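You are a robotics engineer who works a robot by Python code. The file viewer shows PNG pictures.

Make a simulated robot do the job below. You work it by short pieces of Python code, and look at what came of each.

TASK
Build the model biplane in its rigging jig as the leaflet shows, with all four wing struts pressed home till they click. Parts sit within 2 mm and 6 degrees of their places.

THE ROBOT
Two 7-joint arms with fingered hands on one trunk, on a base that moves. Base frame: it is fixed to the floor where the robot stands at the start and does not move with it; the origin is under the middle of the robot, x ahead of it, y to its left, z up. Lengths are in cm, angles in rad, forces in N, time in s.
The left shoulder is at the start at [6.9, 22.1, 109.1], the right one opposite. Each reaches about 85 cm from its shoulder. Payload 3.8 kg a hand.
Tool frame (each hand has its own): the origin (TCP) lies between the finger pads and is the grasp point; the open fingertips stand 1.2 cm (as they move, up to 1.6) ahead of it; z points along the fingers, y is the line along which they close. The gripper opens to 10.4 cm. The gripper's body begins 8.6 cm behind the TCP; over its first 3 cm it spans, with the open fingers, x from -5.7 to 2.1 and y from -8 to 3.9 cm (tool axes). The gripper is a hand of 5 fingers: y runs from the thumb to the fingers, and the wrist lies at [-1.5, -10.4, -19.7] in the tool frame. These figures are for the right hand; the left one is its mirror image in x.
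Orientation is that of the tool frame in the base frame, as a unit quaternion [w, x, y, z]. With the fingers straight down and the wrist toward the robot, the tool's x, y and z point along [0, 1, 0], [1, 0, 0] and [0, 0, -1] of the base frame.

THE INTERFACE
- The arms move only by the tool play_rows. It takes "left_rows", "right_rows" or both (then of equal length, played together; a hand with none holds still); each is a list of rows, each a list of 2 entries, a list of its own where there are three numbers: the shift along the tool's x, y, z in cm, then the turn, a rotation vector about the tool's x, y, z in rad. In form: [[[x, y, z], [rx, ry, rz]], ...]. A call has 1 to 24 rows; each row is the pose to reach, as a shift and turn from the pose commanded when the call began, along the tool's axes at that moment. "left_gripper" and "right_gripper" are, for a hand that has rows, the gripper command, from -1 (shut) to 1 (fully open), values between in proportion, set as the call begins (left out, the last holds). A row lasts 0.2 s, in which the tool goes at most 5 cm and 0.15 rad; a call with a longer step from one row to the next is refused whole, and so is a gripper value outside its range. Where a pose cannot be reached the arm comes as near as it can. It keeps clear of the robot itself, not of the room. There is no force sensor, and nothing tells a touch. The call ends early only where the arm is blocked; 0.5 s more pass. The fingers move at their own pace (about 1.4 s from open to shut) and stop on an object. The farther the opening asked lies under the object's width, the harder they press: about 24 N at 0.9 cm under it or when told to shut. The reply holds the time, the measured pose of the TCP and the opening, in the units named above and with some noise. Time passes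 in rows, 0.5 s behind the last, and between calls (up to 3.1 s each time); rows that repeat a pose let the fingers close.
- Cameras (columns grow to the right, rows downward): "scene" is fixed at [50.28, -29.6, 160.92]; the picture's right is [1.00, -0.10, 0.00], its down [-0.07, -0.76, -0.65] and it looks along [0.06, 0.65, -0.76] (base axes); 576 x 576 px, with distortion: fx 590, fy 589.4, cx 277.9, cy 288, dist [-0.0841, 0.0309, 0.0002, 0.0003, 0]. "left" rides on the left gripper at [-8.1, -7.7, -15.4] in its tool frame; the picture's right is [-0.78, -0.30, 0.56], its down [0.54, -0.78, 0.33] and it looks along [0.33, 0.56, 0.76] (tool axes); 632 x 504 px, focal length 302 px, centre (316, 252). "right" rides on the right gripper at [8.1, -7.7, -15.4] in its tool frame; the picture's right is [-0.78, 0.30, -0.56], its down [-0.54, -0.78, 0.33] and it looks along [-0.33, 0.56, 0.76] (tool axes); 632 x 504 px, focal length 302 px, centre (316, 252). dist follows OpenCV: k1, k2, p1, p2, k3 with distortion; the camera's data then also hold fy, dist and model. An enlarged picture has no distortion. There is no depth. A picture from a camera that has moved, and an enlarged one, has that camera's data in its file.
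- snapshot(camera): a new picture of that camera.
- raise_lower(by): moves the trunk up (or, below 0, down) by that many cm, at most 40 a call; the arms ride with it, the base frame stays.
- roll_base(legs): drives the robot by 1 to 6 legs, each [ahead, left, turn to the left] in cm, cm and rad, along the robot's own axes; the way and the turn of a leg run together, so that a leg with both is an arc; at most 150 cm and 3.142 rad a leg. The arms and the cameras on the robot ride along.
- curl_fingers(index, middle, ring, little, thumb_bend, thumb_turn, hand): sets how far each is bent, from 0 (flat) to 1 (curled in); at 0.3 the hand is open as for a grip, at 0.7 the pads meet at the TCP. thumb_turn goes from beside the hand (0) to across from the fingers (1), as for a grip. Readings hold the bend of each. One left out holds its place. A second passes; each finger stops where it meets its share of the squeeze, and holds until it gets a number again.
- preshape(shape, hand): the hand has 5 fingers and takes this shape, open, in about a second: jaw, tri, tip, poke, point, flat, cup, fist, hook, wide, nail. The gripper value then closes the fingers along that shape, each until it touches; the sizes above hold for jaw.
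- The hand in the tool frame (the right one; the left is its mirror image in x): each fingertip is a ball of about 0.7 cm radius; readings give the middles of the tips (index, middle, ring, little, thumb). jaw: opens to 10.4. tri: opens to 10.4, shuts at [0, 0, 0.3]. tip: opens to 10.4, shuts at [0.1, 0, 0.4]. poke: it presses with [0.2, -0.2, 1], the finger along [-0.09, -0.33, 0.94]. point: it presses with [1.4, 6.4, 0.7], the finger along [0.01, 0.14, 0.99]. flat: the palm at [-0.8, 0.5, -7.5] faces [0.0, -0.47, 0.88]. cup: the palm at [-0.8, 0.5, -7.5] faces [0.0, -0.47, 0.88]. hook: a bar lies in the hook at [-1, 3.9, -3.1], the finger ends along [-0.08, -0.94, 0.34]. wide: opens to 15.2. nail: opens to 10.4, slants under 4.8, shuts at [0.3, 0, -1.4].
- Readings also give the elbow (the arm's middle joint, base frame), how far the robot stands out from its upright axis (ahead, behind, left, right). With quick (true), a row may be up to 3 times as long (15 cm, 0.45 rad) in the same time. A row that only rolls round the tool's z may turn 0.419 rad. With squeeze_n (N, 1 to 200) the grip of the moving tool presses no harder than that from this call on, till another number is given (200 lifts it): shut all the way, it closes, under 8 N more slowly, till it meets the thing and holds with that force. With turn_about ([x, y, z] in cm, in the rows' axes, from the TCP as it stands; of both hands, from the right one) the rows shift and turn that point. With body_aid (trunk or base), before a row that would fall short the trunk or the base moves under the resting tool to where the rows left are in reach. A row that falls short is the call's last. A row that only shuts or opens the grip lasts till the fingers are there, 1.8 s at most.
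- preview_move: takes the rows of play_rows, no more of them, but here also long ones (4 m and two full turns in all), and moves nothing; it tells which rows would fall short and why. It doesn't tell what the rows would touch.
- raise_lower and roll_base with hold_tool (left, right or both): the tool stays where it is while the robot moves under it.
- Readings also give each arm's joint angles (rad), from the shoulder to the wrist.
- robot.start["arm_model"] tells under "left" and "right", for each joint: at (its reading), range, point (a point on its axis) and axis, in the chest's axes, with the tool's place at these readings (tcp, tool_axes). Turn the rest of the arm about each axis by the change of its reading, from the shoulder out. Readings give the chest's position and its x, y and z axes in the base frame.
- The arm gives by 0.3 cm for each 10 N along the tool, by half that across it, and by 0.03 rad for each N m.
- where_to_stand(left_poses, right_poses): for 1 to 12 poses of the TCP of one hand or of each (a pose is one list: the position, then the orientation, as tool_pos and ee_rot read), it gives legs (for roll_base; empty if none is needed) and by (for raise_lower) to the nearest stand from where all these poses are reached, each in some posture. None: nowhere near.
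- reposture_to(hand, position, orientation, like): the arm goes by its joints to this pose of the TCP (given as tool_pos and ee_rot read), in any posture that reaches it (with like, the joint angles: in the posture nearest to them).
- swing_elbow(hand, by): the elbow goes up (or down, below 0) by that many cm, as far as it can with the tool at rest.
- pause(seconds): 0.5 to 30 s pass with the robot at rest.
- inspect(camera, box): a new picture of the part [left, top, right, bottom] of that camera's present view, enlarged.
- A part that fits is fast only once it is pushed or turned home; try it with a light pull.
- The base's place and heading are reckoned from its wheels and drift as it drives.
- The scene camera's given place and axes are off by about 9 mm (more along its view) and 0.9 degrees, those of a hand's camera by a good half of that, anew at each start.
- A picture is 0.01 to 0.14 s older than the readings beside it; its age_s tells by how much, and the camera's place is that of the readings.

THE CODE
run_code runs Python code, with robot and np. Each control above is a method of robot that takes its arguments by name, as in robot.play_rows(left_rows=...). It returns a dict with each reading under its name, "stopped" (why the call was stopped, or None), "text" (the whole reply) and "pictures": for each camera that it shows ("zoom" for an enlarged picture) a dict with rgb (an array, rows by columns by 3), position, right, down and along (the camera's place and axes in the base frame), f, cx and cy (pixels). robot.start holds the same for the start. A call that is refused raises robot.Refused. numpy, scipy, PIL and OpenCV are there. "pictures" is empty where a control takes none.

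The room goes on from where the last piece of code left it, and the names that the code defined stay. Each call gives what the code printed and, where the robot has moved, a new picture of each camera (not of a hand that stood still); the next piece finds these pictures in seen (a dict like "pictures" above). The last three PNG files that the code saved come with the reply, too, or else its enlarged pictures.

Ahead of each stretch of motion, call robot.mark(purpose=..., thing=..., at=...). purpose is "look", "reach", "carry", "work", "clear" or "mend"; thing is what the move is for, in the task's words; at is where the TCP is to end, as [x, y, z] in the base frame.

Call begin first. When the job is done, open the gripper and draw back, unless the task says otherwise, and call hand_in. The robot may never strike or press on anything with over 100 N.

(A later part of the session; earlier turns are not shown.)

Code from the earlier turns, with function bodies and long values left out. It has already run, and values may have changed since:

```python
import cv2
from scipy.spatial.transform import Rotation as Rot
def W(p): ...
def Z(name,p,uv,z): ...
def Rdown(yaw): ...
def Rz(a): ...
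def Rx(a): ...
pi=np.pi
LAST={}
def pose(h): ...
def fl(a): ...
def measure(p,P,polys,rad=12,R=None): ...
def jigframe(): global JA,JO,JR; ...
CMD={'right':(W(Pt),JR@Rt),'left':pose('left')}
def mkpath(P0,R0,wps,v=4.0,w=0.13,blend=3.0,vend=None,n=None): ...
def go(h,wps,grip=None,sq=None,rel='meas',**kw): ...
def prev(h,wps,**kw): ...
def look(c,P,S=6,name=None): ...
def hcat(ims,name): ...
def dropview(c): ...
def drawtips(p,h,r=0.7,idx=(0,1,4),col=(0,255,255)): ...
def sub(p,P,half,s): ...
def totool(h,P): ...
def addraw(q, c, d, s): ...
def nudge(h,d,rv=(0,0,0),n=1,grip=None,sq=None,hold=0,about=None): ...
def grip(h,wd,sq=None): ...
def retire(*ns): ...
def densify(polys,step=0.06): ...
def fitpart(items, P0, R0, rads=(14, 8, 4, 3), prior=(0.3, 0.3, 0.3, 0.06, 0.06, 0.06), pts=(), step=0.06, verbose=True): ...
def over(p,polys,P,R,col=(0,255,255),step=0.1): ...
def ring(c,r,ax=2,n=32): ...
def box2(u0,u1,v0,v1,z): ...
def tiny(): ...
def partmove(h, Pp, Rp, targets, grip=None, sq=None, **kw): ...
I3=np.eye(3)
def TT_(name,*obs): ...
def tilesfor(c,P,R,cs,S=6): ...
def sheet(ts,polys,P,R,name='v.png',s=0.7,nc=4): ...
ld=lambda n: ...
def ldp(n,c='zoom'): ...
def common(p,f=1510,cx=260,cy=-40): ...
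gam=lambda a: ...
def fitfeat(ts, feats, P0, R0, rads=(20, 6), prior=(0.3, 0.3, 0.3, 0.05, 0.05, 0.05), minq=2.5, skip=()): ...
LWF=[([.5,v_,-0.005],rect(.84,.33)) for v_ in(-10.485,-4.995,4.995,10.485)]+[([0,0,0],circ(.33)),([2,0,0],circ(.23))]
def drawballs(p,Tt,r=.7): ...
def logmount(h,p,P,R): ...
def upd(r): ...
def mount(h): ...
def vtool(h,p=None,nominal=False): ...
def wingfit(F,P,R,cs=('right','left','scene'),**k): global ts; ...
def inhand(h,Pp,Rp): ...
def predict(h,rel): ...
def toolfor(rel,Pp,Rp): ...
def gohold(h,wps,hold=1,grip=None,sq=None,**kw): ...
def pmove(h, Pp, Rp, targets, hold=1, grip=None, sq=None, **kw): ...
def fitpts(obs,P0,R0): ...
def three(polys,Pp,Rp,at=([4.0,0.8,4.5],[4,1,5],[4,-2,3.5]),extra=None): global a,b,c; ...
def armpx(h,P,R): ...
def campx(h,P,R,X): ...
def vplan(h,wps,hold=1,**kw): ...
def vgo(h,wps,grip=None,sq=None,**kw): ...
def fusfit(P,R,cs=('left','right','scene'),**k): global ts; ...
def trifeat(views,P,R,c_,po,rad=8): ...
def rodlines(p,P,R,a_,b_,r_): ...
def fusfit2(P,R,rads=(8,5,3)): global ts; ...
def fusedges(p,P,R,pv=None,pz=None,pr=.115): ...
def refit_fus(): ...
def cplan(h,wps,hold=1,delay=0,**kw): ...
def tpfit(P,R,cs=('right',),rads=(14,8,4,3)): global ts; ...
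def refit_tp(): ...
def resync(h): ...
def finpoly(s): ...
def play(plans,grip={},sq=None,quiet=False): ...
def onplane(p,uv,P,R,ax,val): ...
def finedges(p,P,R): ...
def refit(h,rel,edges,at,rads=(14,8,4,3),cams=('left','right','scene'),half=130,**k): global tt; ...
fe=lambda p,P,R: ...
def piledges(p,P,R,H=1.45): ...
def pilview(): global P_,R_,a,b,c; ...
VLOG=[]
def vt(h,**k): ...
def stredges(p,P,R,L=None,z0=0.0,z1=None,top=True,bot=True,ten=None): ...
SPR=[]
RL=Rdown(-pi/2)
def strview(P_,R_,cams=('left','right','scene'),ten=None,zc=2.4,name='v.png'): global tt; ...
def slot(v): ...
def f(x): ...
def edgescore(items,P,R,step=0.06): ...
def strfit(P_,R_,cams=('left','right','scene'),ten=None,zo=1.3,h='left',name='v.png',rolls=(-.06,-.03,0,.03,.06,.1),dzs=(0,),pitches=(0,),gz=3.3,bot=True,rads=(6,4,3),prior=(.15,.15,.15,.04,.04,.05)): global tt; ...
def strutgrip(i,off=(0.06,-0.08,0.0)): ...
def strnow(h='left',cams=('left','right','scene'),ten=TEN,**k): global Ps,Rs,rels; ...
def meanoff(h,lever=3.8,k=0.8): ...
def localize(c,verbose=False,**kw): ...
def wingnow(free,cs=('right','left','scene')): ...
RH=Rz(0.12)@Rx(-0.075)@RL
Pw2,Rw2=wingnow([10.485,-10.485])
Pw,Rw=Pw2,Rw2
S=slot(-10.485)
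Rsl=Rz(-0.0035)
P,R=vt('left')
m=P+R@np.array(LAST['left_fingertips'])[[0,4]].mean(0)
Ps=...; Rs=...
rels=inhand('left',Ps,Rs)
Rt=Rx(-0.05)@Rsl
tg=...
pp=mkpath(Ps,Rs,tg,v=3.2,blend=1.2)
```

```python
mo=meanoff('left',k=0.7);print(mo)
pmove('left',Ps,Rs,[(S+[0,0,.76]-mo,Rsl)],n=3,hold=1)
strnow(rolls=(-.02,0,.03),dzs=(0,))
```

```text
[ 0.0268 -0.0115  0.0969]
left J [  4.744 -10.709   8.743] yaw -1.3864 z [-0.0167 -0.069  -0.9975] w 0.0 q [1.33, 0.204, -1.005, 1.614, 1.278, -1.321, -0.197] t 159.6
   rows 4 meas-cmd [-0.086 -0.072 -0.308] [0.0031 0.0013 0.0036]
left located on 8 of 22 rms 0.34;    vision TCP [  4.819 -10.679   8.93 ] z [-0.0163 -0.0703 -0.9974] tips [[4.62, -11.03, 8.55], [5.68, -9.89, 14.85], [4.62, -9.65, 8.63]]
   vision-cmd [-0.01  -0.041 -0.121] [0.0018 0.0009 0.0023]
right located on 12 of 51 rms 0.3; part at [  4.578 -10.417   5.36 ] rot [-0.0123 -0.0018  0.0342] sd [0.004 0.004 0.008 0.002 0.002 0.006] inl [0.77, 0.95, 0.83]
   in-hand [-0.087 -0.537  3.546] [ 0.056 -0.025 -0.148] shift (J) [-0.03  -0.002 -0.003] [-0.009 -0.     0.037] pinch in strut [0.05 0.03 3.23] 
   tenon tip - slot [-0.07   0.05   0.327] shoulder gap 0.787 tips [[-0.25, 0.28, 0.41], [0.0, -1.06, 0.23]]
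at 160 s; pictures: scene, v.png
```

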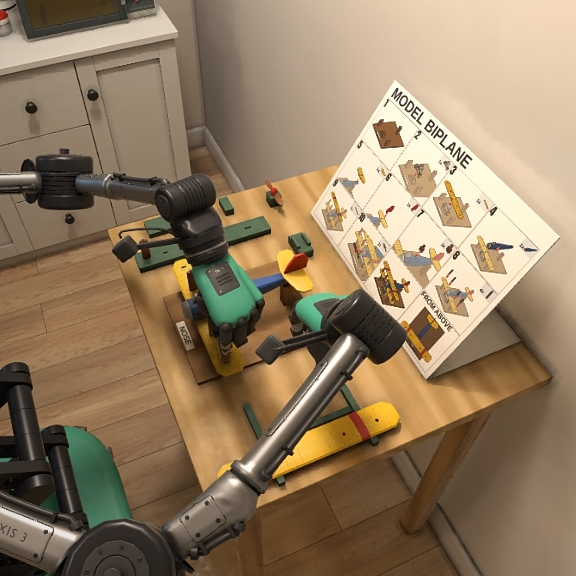

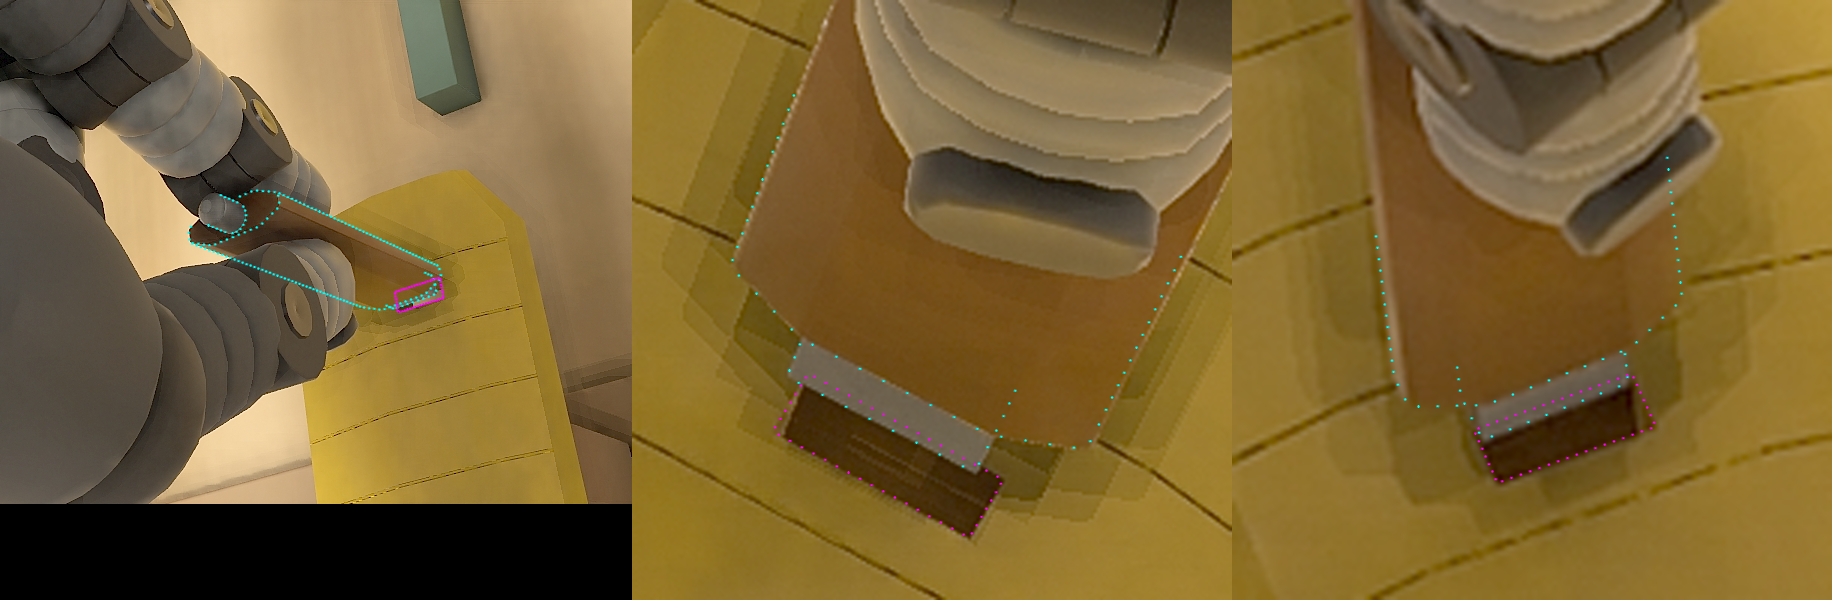

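```python
mo=meanoff('left',k=0.55);print(mo)
pmove('left',Ps,Rs,[(S+[0,0,.68]-mo,Rsl),(S+[0,0,.33]-mo,Rsl)],n=3,hold=1,blend=0.05)
strnow(ten=None,dzs=(0,.1,.2),rolls=(-.03,0,.03))
def rfit(F=None):
    global Pi,Ri
    Pi0=Pw+Rw@[.5,-4.995,0.02];vs=[look('right',Pi0+[0,0,2.4],S=5),look('left',Pi0+[0,0,2.4],S=5)]
    Pi,Ri=fitpart([(t,stredges(t,Pi0,Rw)) for t in vs],Pi0,Rw,rads=(10,6,3),prior=(.1,.1,.2,.02,.02,.02));print('inner right strut off',(Pi-Pi0).round(3))
rfit()
```

```text
[ 0.0294 -0.0355  0.0062]
left J [  4.908 -10.721   8.383] yaw -1.4259 z [-0.021  -0.0564 -0.9982] w 0.0 q [1.33, 0.192, -1.011, 1.585, 1.299, -1.328, -0.25] t 160.5
   rows 4 meas-cmd [ 0.041 -0.01  -0.201] [0.0027 0.0013 0.0017]
left located on 9 of 22 rms 0.42;    vision TCP [  4.882 -10.766   8.51 ] z [-0.0196 -0.0593 -0.998 ] tips [[4.67, -11.1, 8.12], [5.78, -10.07, 14.43], [4.72, -9.73, 8.22]]
   vision-cmd [ 0.015 -0.054 -0.073] [-0.0002 -0.0001  0.0016]
right located on 11 of 51 rms 0.34; part at [  4.65  -10.452   4.964] rot [-0.0025 -0.0042 -0.0039] sd [0.004 0.005 0.01  0.002 0.002 0.006] inl [0.8, 0.96, 0.83]
   in-hand [-0.085 -0.542  3.525] [ 0.055 -0.028 -0.148] shift (J) [0.002 0.007 0.021] [-0.    -0.003  0.   ] pinch in strut [0.06 0.03 3.21] 
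   tenon tip - slot [ 0.004  0.019 -0.068] shoulder gap 0.392 tips [[-0.25, 0.28, 0.41], [0.0, -1.06, 0.23]]
part at [ 4.655 -4.974  4.602] rot [-0.0001 -0.0075 -0.0008] sd [0.012 0.003 0.018 0.001 0.003 0.004] inl [0.12, 0.95]
inner right strut off [-0.013  0.008  0.012]
at 161 s; pictures: scene, left, v.png
```

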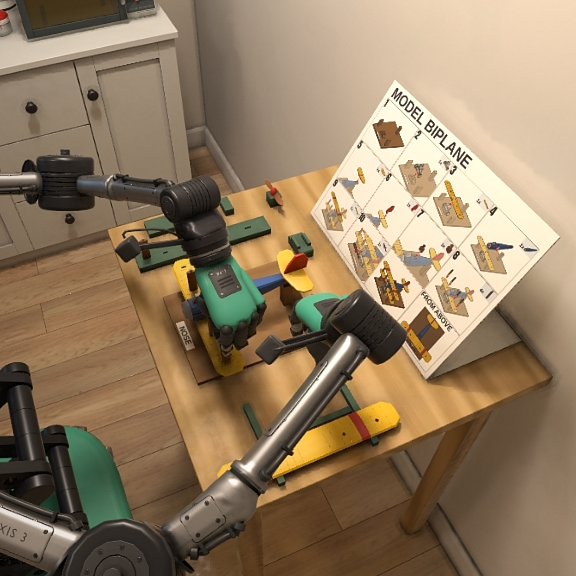

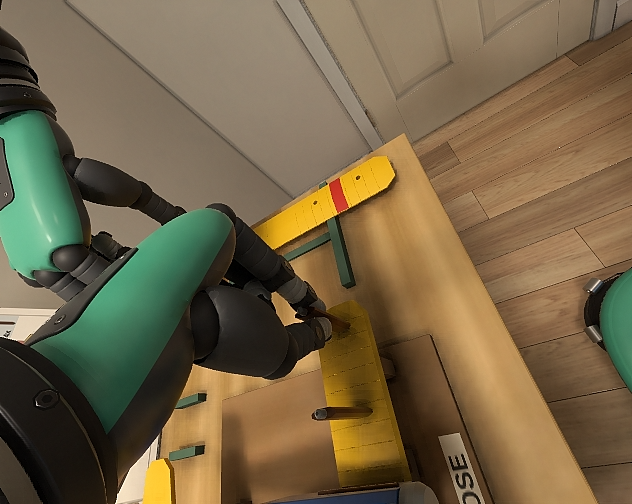

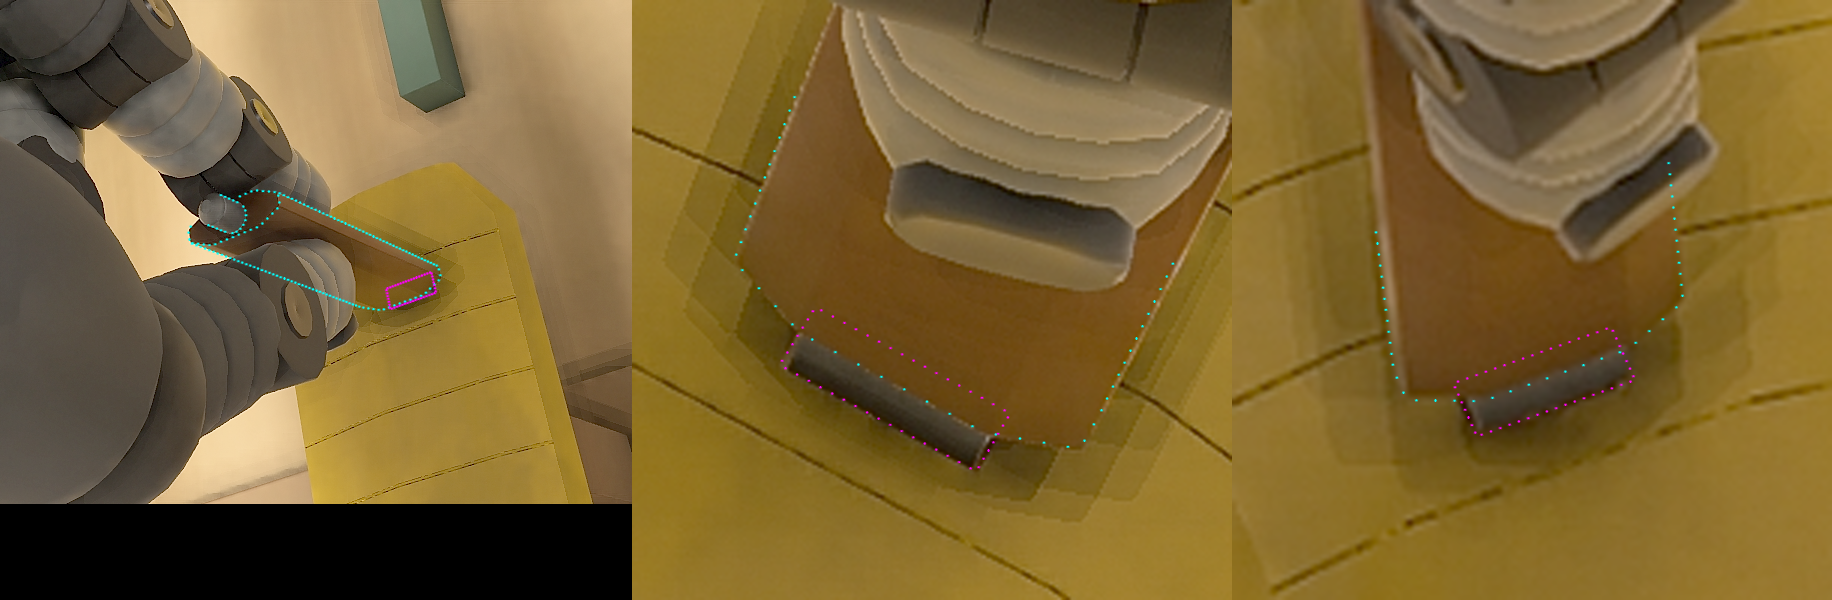

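```python
nudge('left',[0,-0.01,-.27],n=2,hold=1)
strnow(ten=None,dzs=(0,.1),rolls=(-.02,0,.02))
rfit()
```

```text
left J [  4.895 -10.728   8.323] yaw -1.4259 z [-0.021  -0.0564 -0.9982] w 0.0 q [1.328, 0.19, -1.012, 1.581, 1.295, -1.325, -0.251] t 161.2
   rows 3 meas-cmd [ 0.028 -0.005  0.009] [0.0027 0.0013 0.0017]
left located on 8 of 22 rms 0.35;    vision TCP [  4.902 -10.807   8.259] z [-0.0193 -0.0593 -0.9981] tips [[4.69, -11.14, 7.87], [5.8, -10.11, 14.18], [4.71, -9.9, 7.91]]
   vision-cmd [ 0.035 -0.085 -0.055] [-0.0003 -0.0004  0.002 ]
right located on 12 of 51 rms 0.28; part at [  4.673 -10.487   4.708] rot [ 0.0033 -0.0029  0.0018] sd [0.004 0.005 0.011 0.002 0.003 0.006] inl [0.77, 0.85, 0.74]
   in-hand [-0.083 -0.548  3.53 ] [ 0.061 -0.027 -0.142] shift (J) [ 0.001  0.006 -0.005] [0.006 0.002 0.005] pinch in strut [ 0.04 -0.03  3.18] 
   tenon tip - slot [ 0.026 -0.013 -0.324] shoulder gap 0.136 tips [[-0.25, 0.28, 0.41], [-0.05, -0.94, 0.3]]
part at [ 4.719 -4.987  4.445] rot [ 0.0013 -0.      0.0071] sd [0.013 0.003 0.016 0.001 0.003 0.004] inl [0.15, 0.93]
inner right strut off [ 0.051 -0.005 -0.145]
at 161 s; pictures: scene, v.png
```

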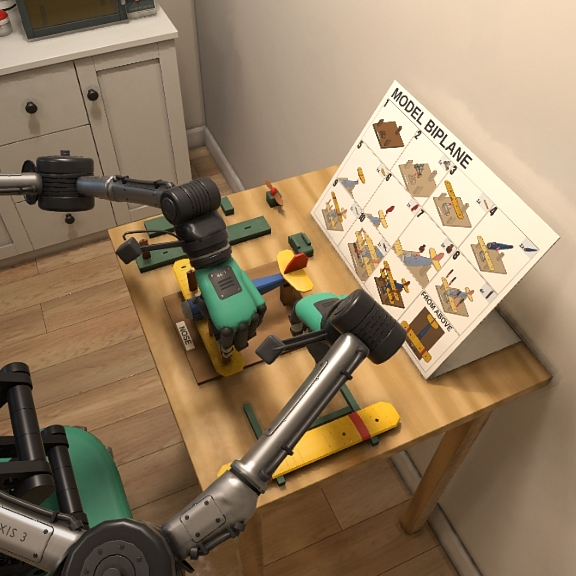

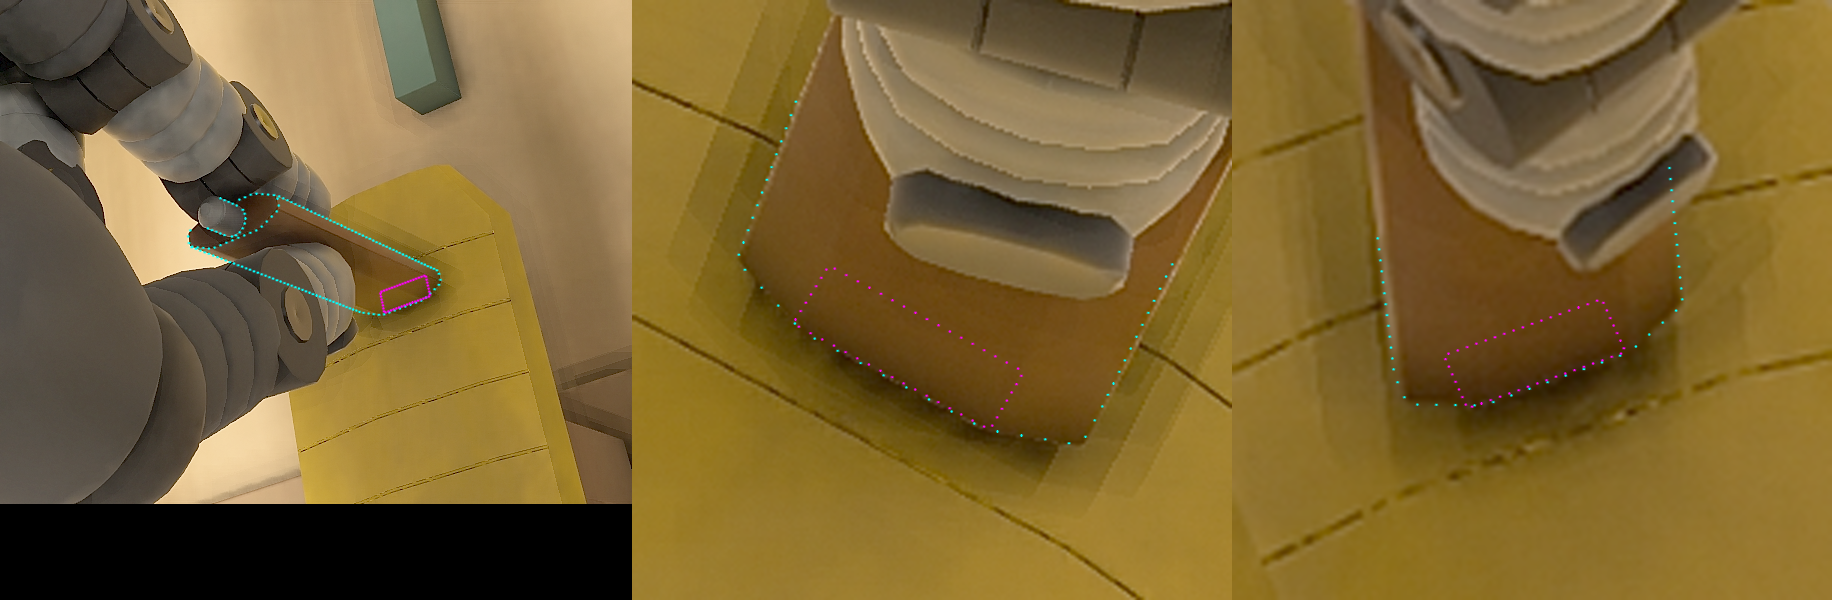

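```python
robot.mark(purpose='work',thing='wing strut (outer right): press home',at=fl(W(toolfor(rels,S,Rsl)[0])))
ref0=[look('scene',S+[0,3,0],S=6),look('right',S+[0,0,0],S=6),look('scene',[4.7,11,4.6],S=6),look('left',S+[0,3,0],S=6)]
nudge('left',[0,0,-.13],n=1,hold=1)
strnow(ten=None,dzs=(0,.1),rolls=(-.02,0,.02))
rfit()
ref1=[look('scene',S+[0,3,0],S=6),look('right',S+[0,0,0],S=6),look('scene',[4.7,11,4.6],S=6)]
def anag(p,q):
    g=lambda t:cv2.cvtColor(gam(t['rgb']),cv2.COLOR_RGB2GRAY)
    return np.stack([g(p),g(q),g(q)],2)
hcat([anag(p,q) for p,q in zip(ref0,ref1)],'v1.png')
```

```text
left J [  4.861 -10.8     8.113] yaw -1.4259 z [-0.021  -0.0564 -0.9982] w 0.0 q [1.326, 0.19, -1.012, 1.58, 1.295, -1.323, -0.251] t 161.7
   rows 2 meas-cmd [-0.006 -0.078 -0.071] [0.0027 0.0013 0.0017]
left located on 9 of 22 rms 0.47;    vision TCP [  4.898 -10.849   8.197] z [-0.0194 -0.0589 -0.9981] tips [[4.68, -11.19, 7.81], [5.79, -10.15, 14.12], [4.71, -9.94, 7.85]]
   vision-cmd [ 0.031 -0.126  0.013] [ 0.0002 -0.0003  0.0016]
right located on 12 of 52 rms 0.28; part at [  4.681 -10.533   4.653] rot [ 0.0009 -0.0079  0.0062] sd [0.004 0.006 0.012 0.002 0.003 0.006] inl [0.77, 0.9, 0.68]
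   in-hand [-0.072 -0.54   3.522] [ 0.058 -0.032 -0.138] shift (J) [ 0.012 -0.006  0.007] [-0.003 -0.005  0.005] pinch in strut [ 0.04 -0.03  3.17] 
   tenon tip - slot [ 0.036 -0.06  -0.379] shoulder gap 0.081 tips [[-0.25, 0.28, 0.41], [-0.05, -0.94, 0.3]]
part at [ 4.7   -5.015  4.508] rot [ 0.0071 -0.0005  0.0078] sd [0.012 0.003 0.018 0.001 0.003 0.004] inl [0.16, 0.93]
inner right strut off [ 0.032 -0.032 -0.083]
at 162 s; pictures: scene, v.png, v1.png
```

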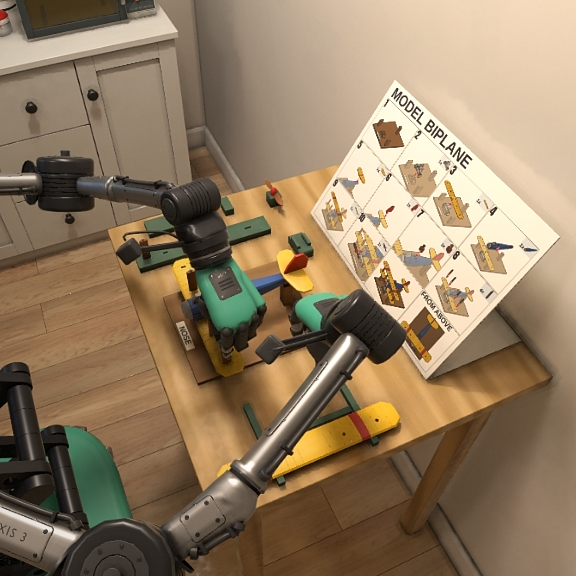

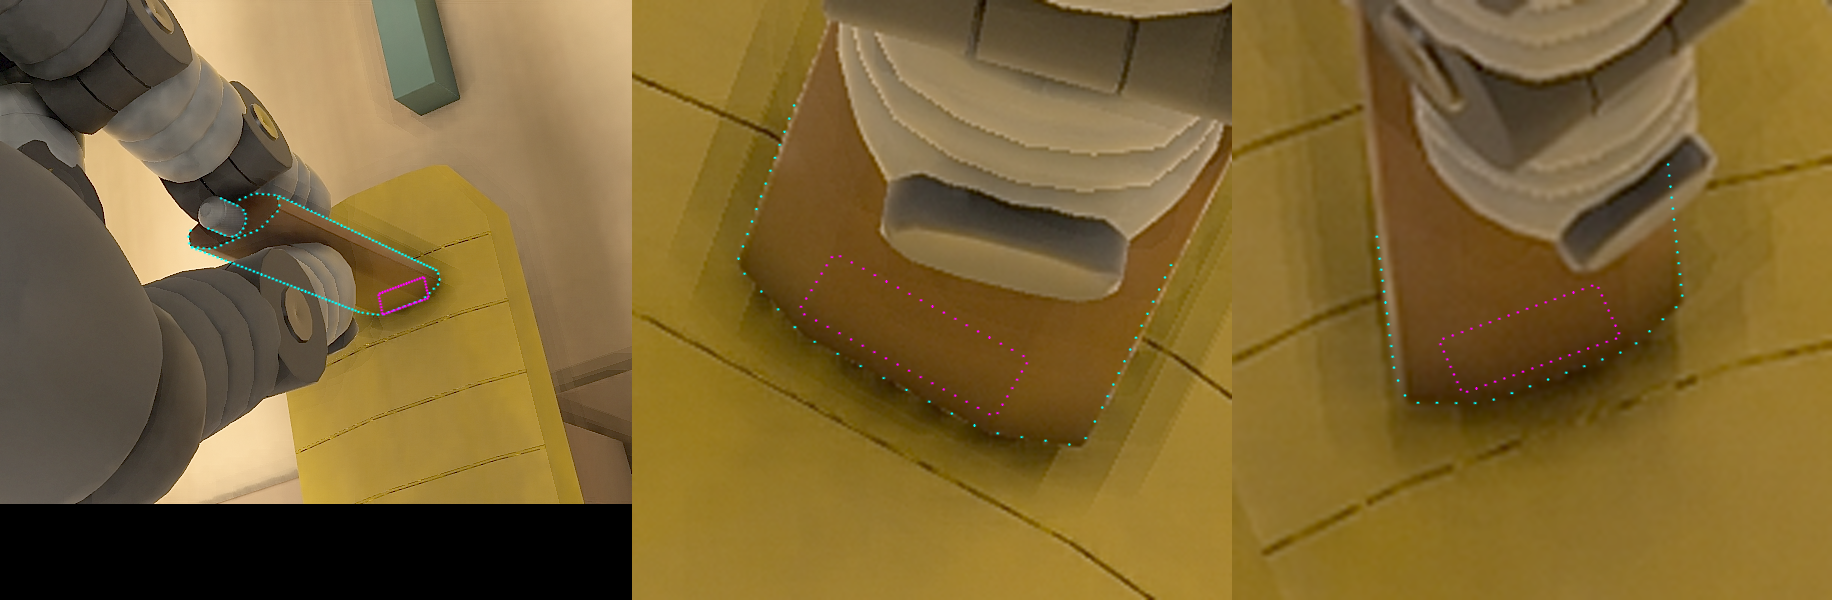

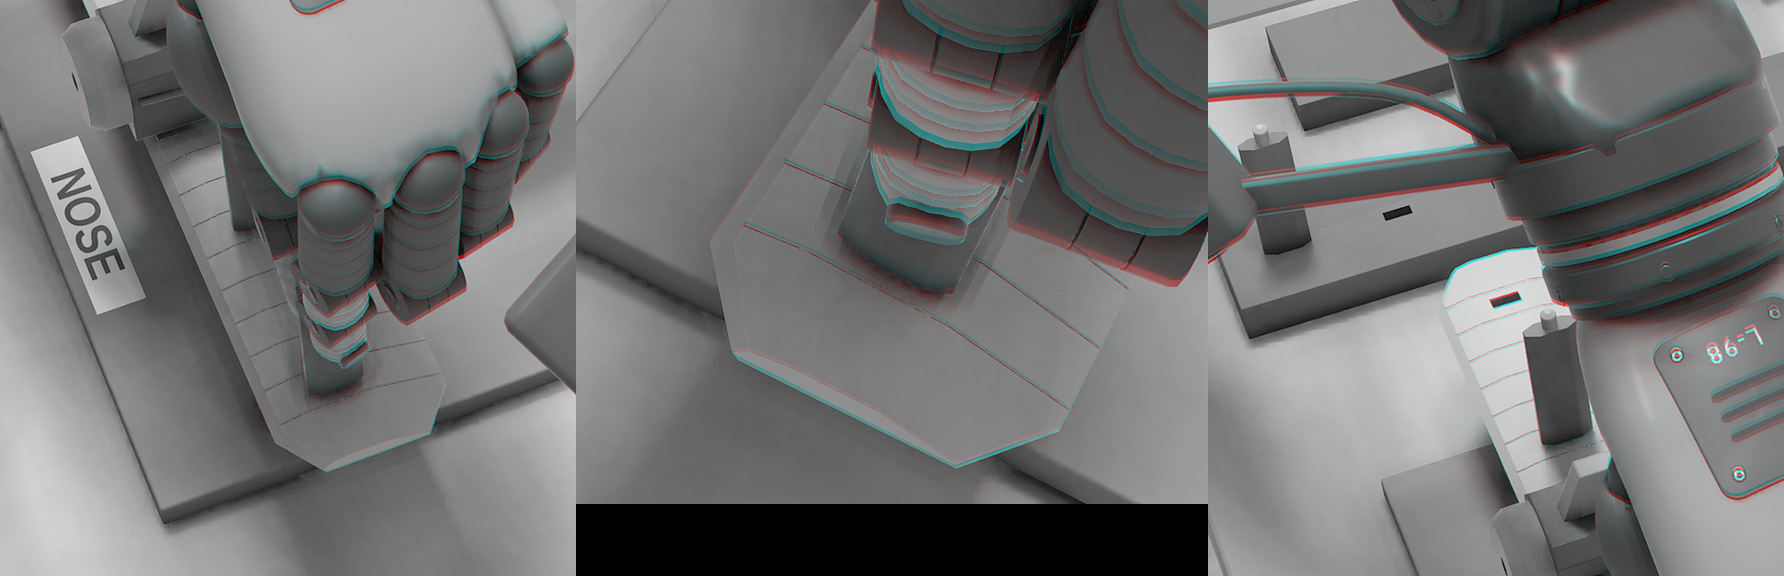

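```python
S_or=S.copy()
robot.mark(purpose='clear',thing='wing strut (outer right)',at=fl(W([4.9,-10.8,12.5])))
grip('left',2.6)
G=strutgrip(0,off=(0.12,-0.03,-0.13));print(G)
Rn=JR.T@CMD['left'][1]
wp=[([4.9,-10.6,12.9],Rn),([3.0,5,12.9],RH),(G+[0.3,-1,5.6],RH),(G+[0,0,3.6],RH),(G,RH)]
prev('left',wp,blend=1.2)
robot.mark(purpose='reach',thing='wing strut (fourth)',at=fl(W(G)))
gohold('left',wp,hold=1,blend=1.2,v=3.6)
P,R=vt('left');localize('right')
strview(*SPR[0],cams=('left','scene'))
tt=[look(c_,S_or+[0,0,2.6],S=4.5 if c_=='right' else 6) for c_ in ('right','scene')]
hcat([over({**t,'rgb':gam(t['rgb'])},stredges(t,S_or+[0,0,.09],I3),S_or+[0,0,.09],I3) for t in tt],'v1.png')
```

```text
left J [  4.864 -10.823   7.993] yaw -1.4259 z [-0.021  -0.0564 -0.9982] w 2.69 q [1.325, 0.192, -1.014, 1.585, 1.293, -1.321, -0.251] t 163.4
   tips [[0.02, 2.04, 0.42], [0.81, -0.4, -4.99], [-0.01, -2.18, 0.28]]
[-0.0588 18.8566  4.3652]
12 every row is in reach
left fingertips at the last pose, as now bent (base frame): [[35.8, 43.2, 86.9], [35.4, 46.1, 92.1], [36.7, 47.1, 92.7], [37.8, 47.7, 93.3], [34.0, 46.9, 86.7]]
left J [-0.189 18.784  4.413] yaw -1.4508 z [ 0.0048 -0.0728 -0.9973] w 2.69 q [0.813, 1.07, -0.553, 2.056, 1.737, -1.312, -0.735] t 166.4
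   rows 14 meas-cmd [-0.13  -0.073  0.048] [ 0.0016  0.0041 -0.0003]
left located on 17 of 51 rms 0.58;    vision TCP [-0.111 18.65   4.573] z [ 0.0046 -0.0755 -0.9971] tips [[0.1, 16.55, 4.31], [0.76, 19.59, 9.23], [-0.38, 20.79, 4.13]]
   vision-cmd [-0.052 -0.206  0.207] [-0.0011  0.0044 -0.0001]
right located on 17 of 51 rms 0.38;
at 166 s; pictures: scene, left, v.png, v1.png
```

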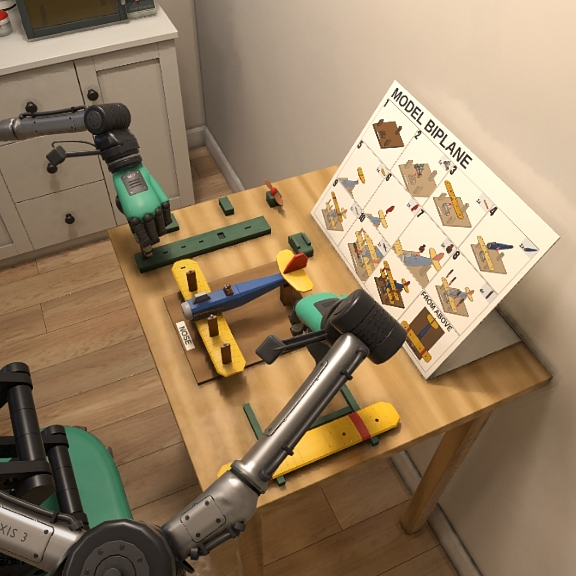

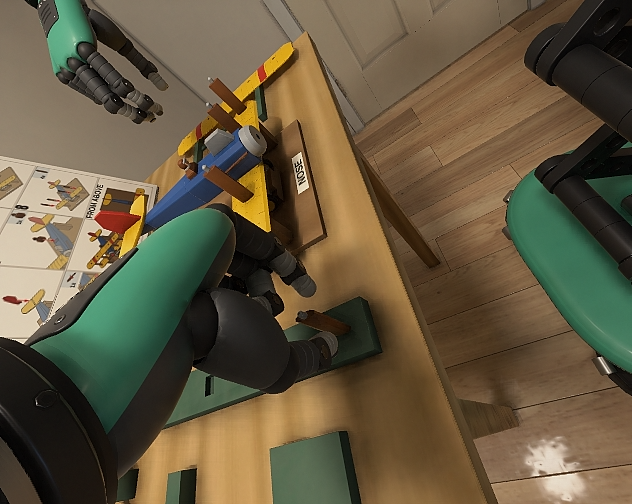

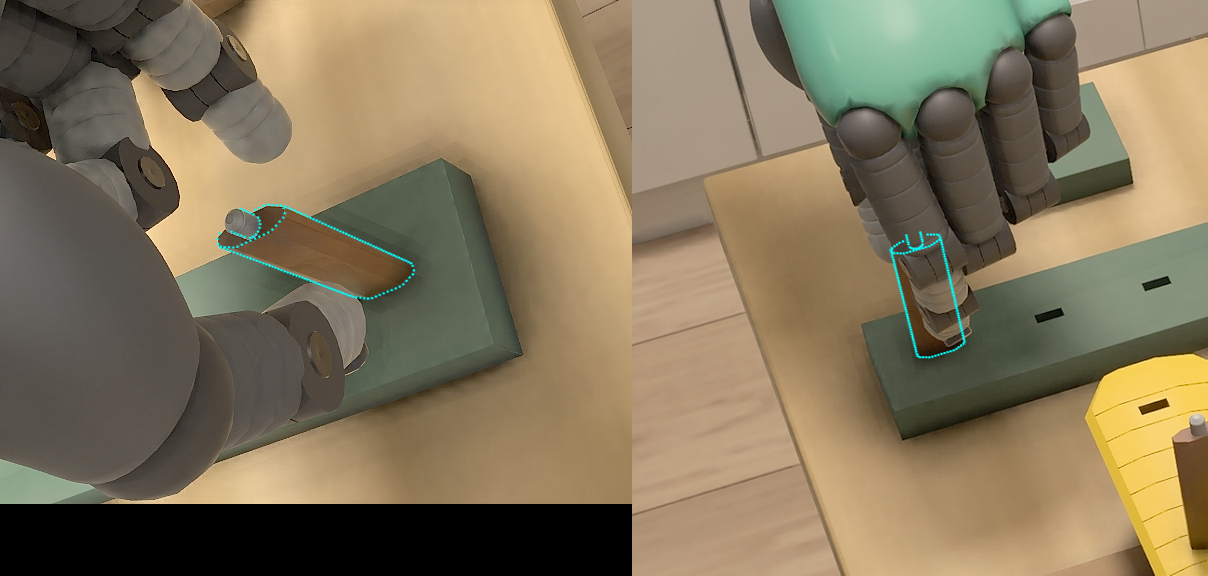

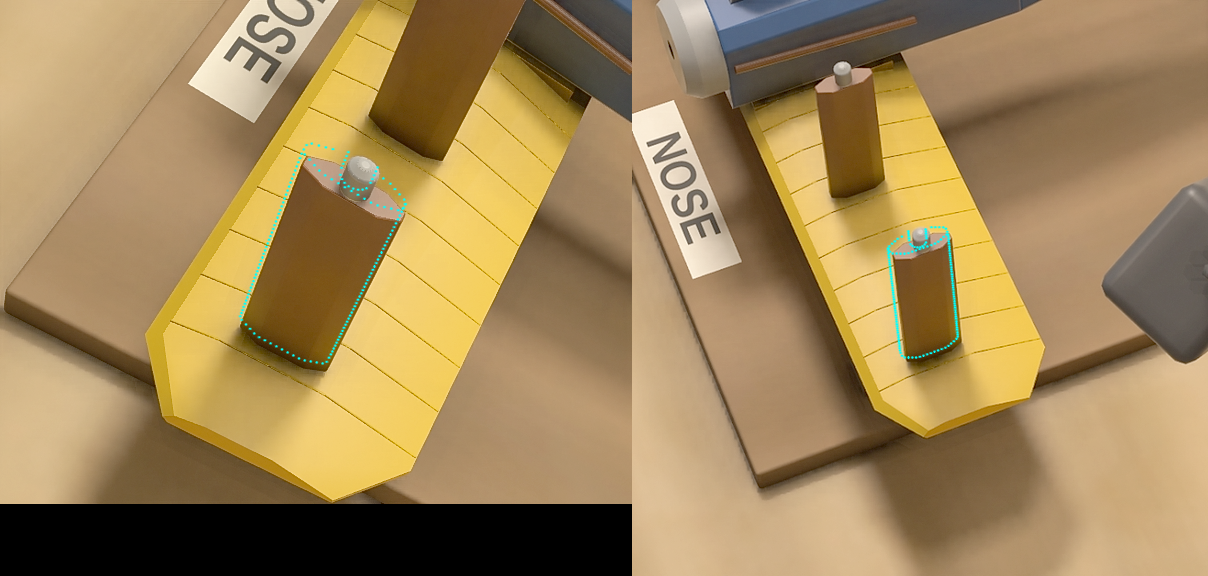

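```python
def standfit(P0,R0=I3,cams=('right','scene','left'),bot=True,rads=(12,7,4,3),show_=None):
    vs=[]
    for c_ in cams:
        vs+=tilesfor(c_,P0,R0,[[0,0,2.5]],S=4.5 if c_!='scene' else 6)
    P,R=fitpart([(t,stredges(t,P0,R0,bot=bot)) for t in vs],P0,R0,rads=rads,prior=(.15,.15,.15,.04,.04,.04))
    if show_: hcat([over({**t,'rgb':gam(t['rgb'])},stredges(t,P,R),P,R) for t in vs],show_)
    return P,R
Por,Ror=standfit(S_or+[0.03,-0.05,.05],show_='v1.png')
Pir,Rir=standfit(slot(-4.995)+[0,-.05,0.02])
Pil,Ril=standfit(slot(4.995)+[0,-.05,0.02],show_='v2.png')
Pw2,Rw2=wingnow([10.485])
print(LAST['chest position'],robot.start['chest position'])
```

```text
part at [  4.715 -10.581   4.591] rot [ 0.0039 -0.0001  0.0149] sd [0.004 0.008 0.007 0.002 0.001 0.011] inl [0.92, 0.94, 0.85]
part at [ 4.672 -5.048  4.557] rot [ 0.007  -0.0008  0.004 ] sd [0.004 0.009 0.006 0.002 0.001 0.011] inl [0.89, 0.99, 0.69]
part at [4.6   4.918 4.557] rot [ 0.001  -0.0003  0.0058] sd [0.006 0.011 0.005 0.003 0.002 0.009] inl [0.7, 0.98, 0.86]
part at [4.227 0.021 4.581] yaw,pitch,roll [-0.0078  0.0055  0.0007] sd [0.145 0.147 0.151 0.015 0.005 0.014]
    0.0:0.1 1.0:0.2 7.0:4.5
[2.06, 16.36, 109.93] [3.08, 0.0, 109.86]
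at 166 s; pictures: v1.png, v2.png
```

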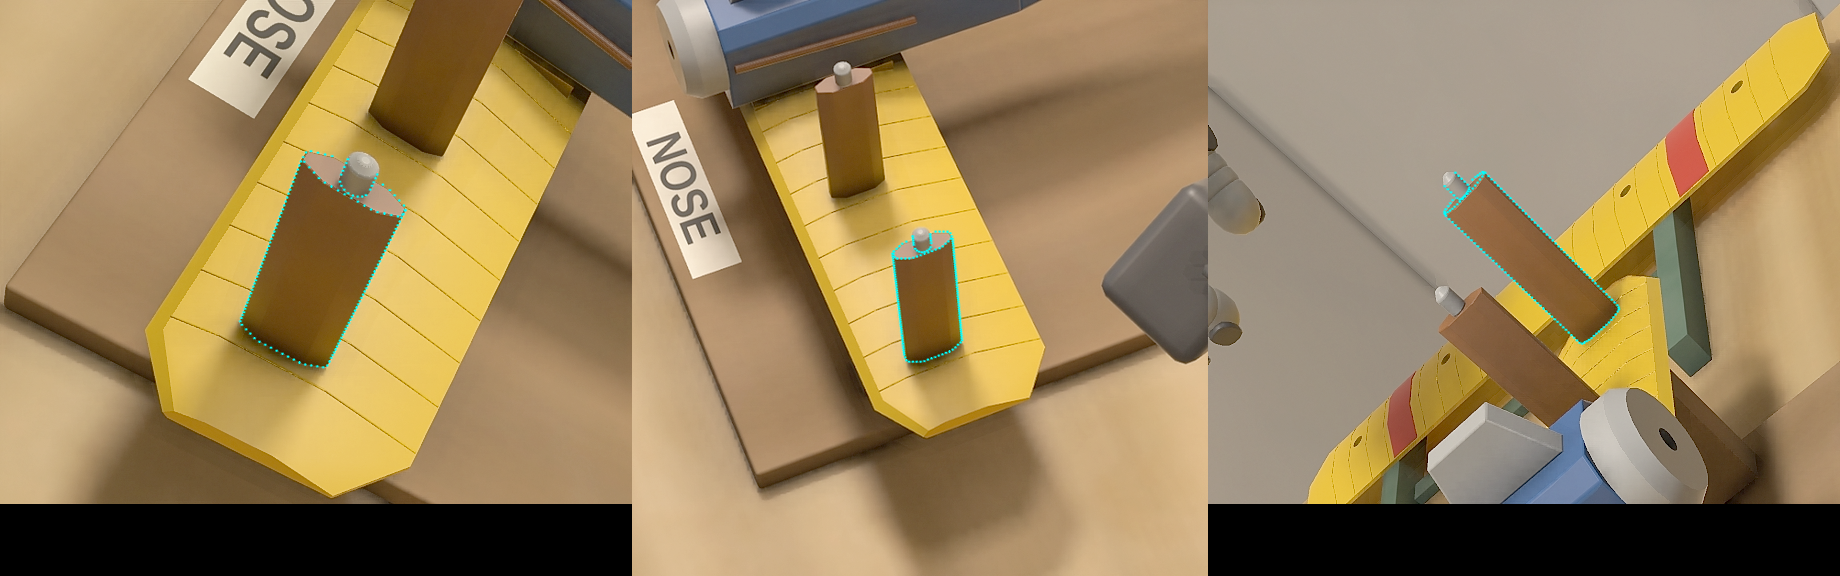

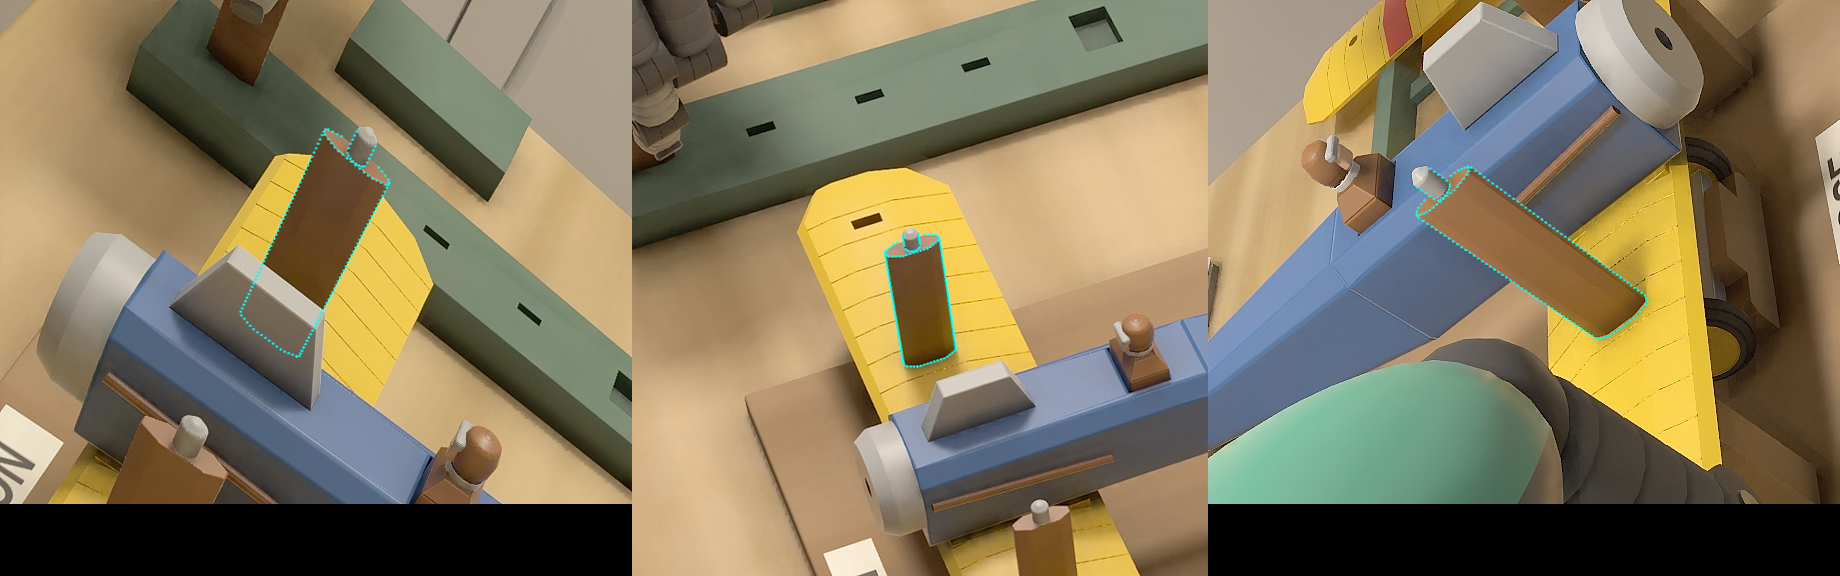

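```python
t_=look('scene',[4.6,10.4,4.57],S=6);m,q=measure(t_,W([4.56,10.41,4.57]),LWF[3][1],10,JR);S_ol=Z('outer left slot',t_,m,4.57);print(q,[f[0] for f in LWF])
vt('right')
RHr=Rz(-0.12)@Rx(0.075)@Rdown(pi/2);PCr=np.array([0.1,-0.25,0.33])
er=VLOG[-1][3]
Gr=Por+[0,0,3.25]-RHr@PCr-er;print(Gr,er)
wpr=[([11,-15,13.0],Rz(-.06)@Rdown(pi/2-0.06)),(Gr+[0,0,4.8],RHr),(Gr,RHr)]
prev('right',wpr,blend=1.2)
```

```text
outer left slot [ 4.55 10.42  4.57]
3.763901948928833 [[0.5, -10.485, -0.005], [0.5, -4.995, -0.005], [0.5, 4.995, -0.005], [0.5, 10.485, -0.005], [0, 0, 0], [2, 0, 0]]
right located on 23 of 52 rms 0.47;    vision TCP [ 14.965 -17.964  10.865] z [ 0.0009  0.0033 -1.    ] tips [[14.42, -14.8, 10.46], [16.27, -15.03, 10.48], [14.55, -21.2, 10.46]]
   vision-cmd [-0.035  0.036 -0.135] [ 0.0033 -0.0009  0.0019]
[  4.8764 -10.4052   8.3239] [-0.0349  0.0357 -0.135 ]
6 every row is in reach
right fingertips at the last pose, as now bent (base frame): [[47.2, 21.4, 91.0], [49.0, 21.8, 91.0], [51.4, 17.9, 96.6], [52.5, 18.0, 97.2], [49.4, 15.4, 90.6]]
at 166 s; pictures: scene, 3811_zoom.png, 3812_zoom.png, 3813_zoom.png
```

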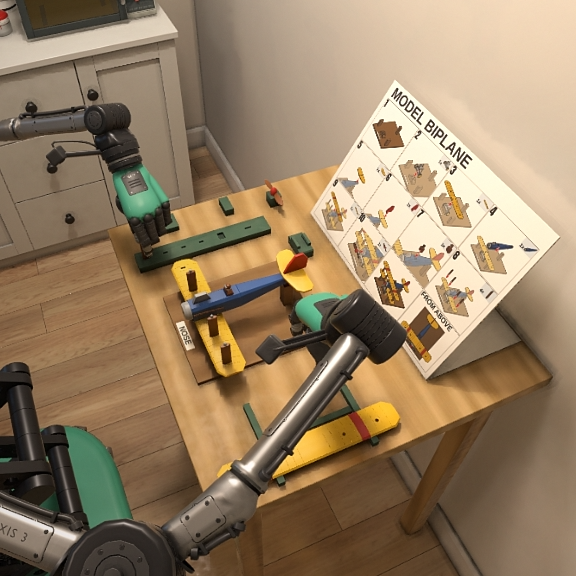

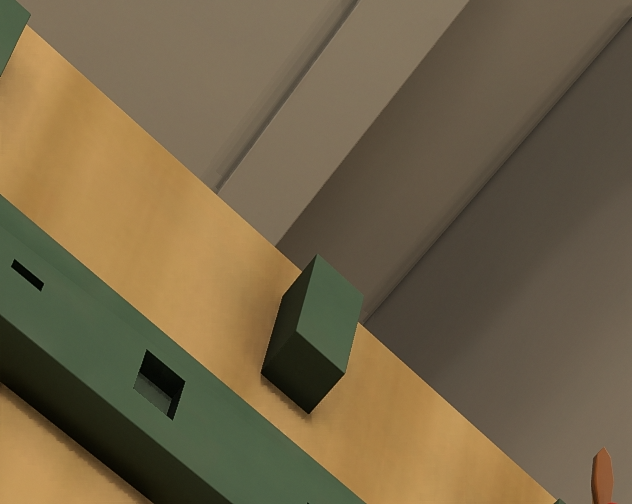

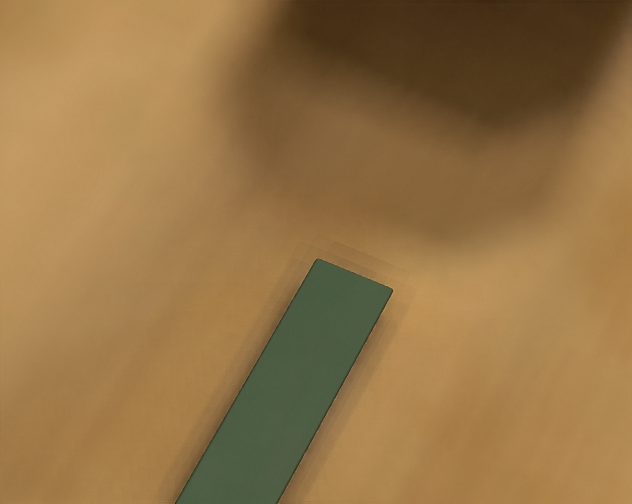

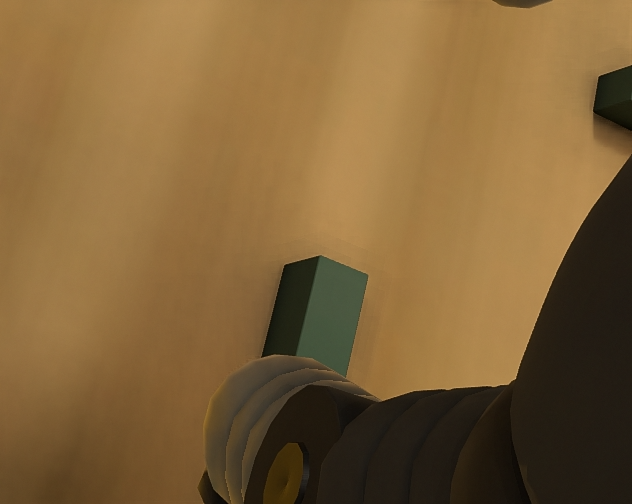

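```python
robot.mark(purpose='reach',thing='wing strut (outer right), with the right hand',at=fl(W(Gr)))
upd(robot.preshape(shape='tip',hand='right'))
pr=cplan('right',wpr,hold=1,blend=1.2,v=2.6)
Pl,Rl_=pose('left');pl=((Pl,Rl_),[(Pl+JR@np.array([.15,.06,-.15]),Rl_)])
play({'right':pr,'left':pl},{'right':2.6})
grip('left',0,15)
P,R=vt('left');m=P+R@np.array(LAST['left_fingertips'])[[0,4]].mean(0);print(m)
vt('right')
S=S_ol.copy()
Ps,Rs=strfit(SPR[0][0]+[0,0,.06],Rx(-(m[1]-19.0-0.03)/3.3),cams=('left','right','scene'),ten=None,rolls=(-.02,0,.02),gz=0,zo=1.8);rels=inhand('left',Ps,Rs);print(rels[0].round(3),Rot.from_matrix(RL@rels[1]).as_rotvec().round(3))
Por,Ror=standfit(Por,Ror,cams=('right','left'),show_='v1.png')
```

```text
right J [  4.78  -10.374   8.203] yaw 1.449 z [ 0.0094  0.0695 -0.9975] w 2.73 q [1.443, 1.052, -1.157, 1.899, 1.894, -1.162, -0.693] t 169.7
   rows 10 meas-cmd [-0.096  0.031 -0.121] [-0.0048 -0.0003 -0.0018]
left J [-0.025 18.898  4.223] yaw -1.4508 z [ 0.0048 -0.0728 -0.9973] w 2.69 q [0.808, 1.068, -0.555, 2.049, 1.733, -1.311, -0.745] t 169.7
   rows 10 meas-cmd [-0.117 -0.018  0.007] [ 0.0016  0.0041 -0.0003]
left J [-0.012 18.904  4.213] yaw -1.4508 z [ 0.0048 -0.0728 -0.9973] w 0.35 q [0.808, 1.068, -0.555, 2.049, 1.733, -1.311, -0.745] t 171.2
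   tips [[-0.08, 0.71, 0.39], [0.87, -0.34, -4.96], [-0.03, -0.66, 0.18]]
left located on 15 of 51 rms 0.38;    vision TCP [ 0.001 18.79   4.278] z [ 0.0057 -0.0747 -0.9972] tips [[0.01, 18.05, 3.94], [0.8, 19.6, 9.2], [-0.11, 19.43, 4.05]]
   vision-cmd [-0.091 -0.126  0.062] [-0.0003  0.0033  0.0008]
[-0.0491 18.7373  3.9956]
right located on 17 of 51 rms 0.46;    vision TCP [  4.836 -10.385   8.195] z [ 0.0111  0.0725 -0.9973] tips [[5.06, -8.43, 7.95], [5.71, -11.25, 12.85], [4.55, -12.44, 7.74]]
   vision-cmd [-0.04   0.02  -0.129] [-0.0019 -0.0021 -0.0007]
part at [-0.055 18.935  0.702] rot [ 0.0498 -0.01    0.0044] sd [0.006 0.006 0.01  0.002 0.003 0.006] inl [0.77, 0.98, 1.0]
[-0.026 -0.418  3.555] [ 0.124 -0.012 -0.117]
part at [  4.724 -10.573   4.57 ] rot [ 0.0049 -0.005   0.0141] sd [0.007 0.006 0.007 0.002 0.002 0.005] inl [0.95, 0.67]
at 171 s; pictures: scene, right, left, v.png, v1.png
```

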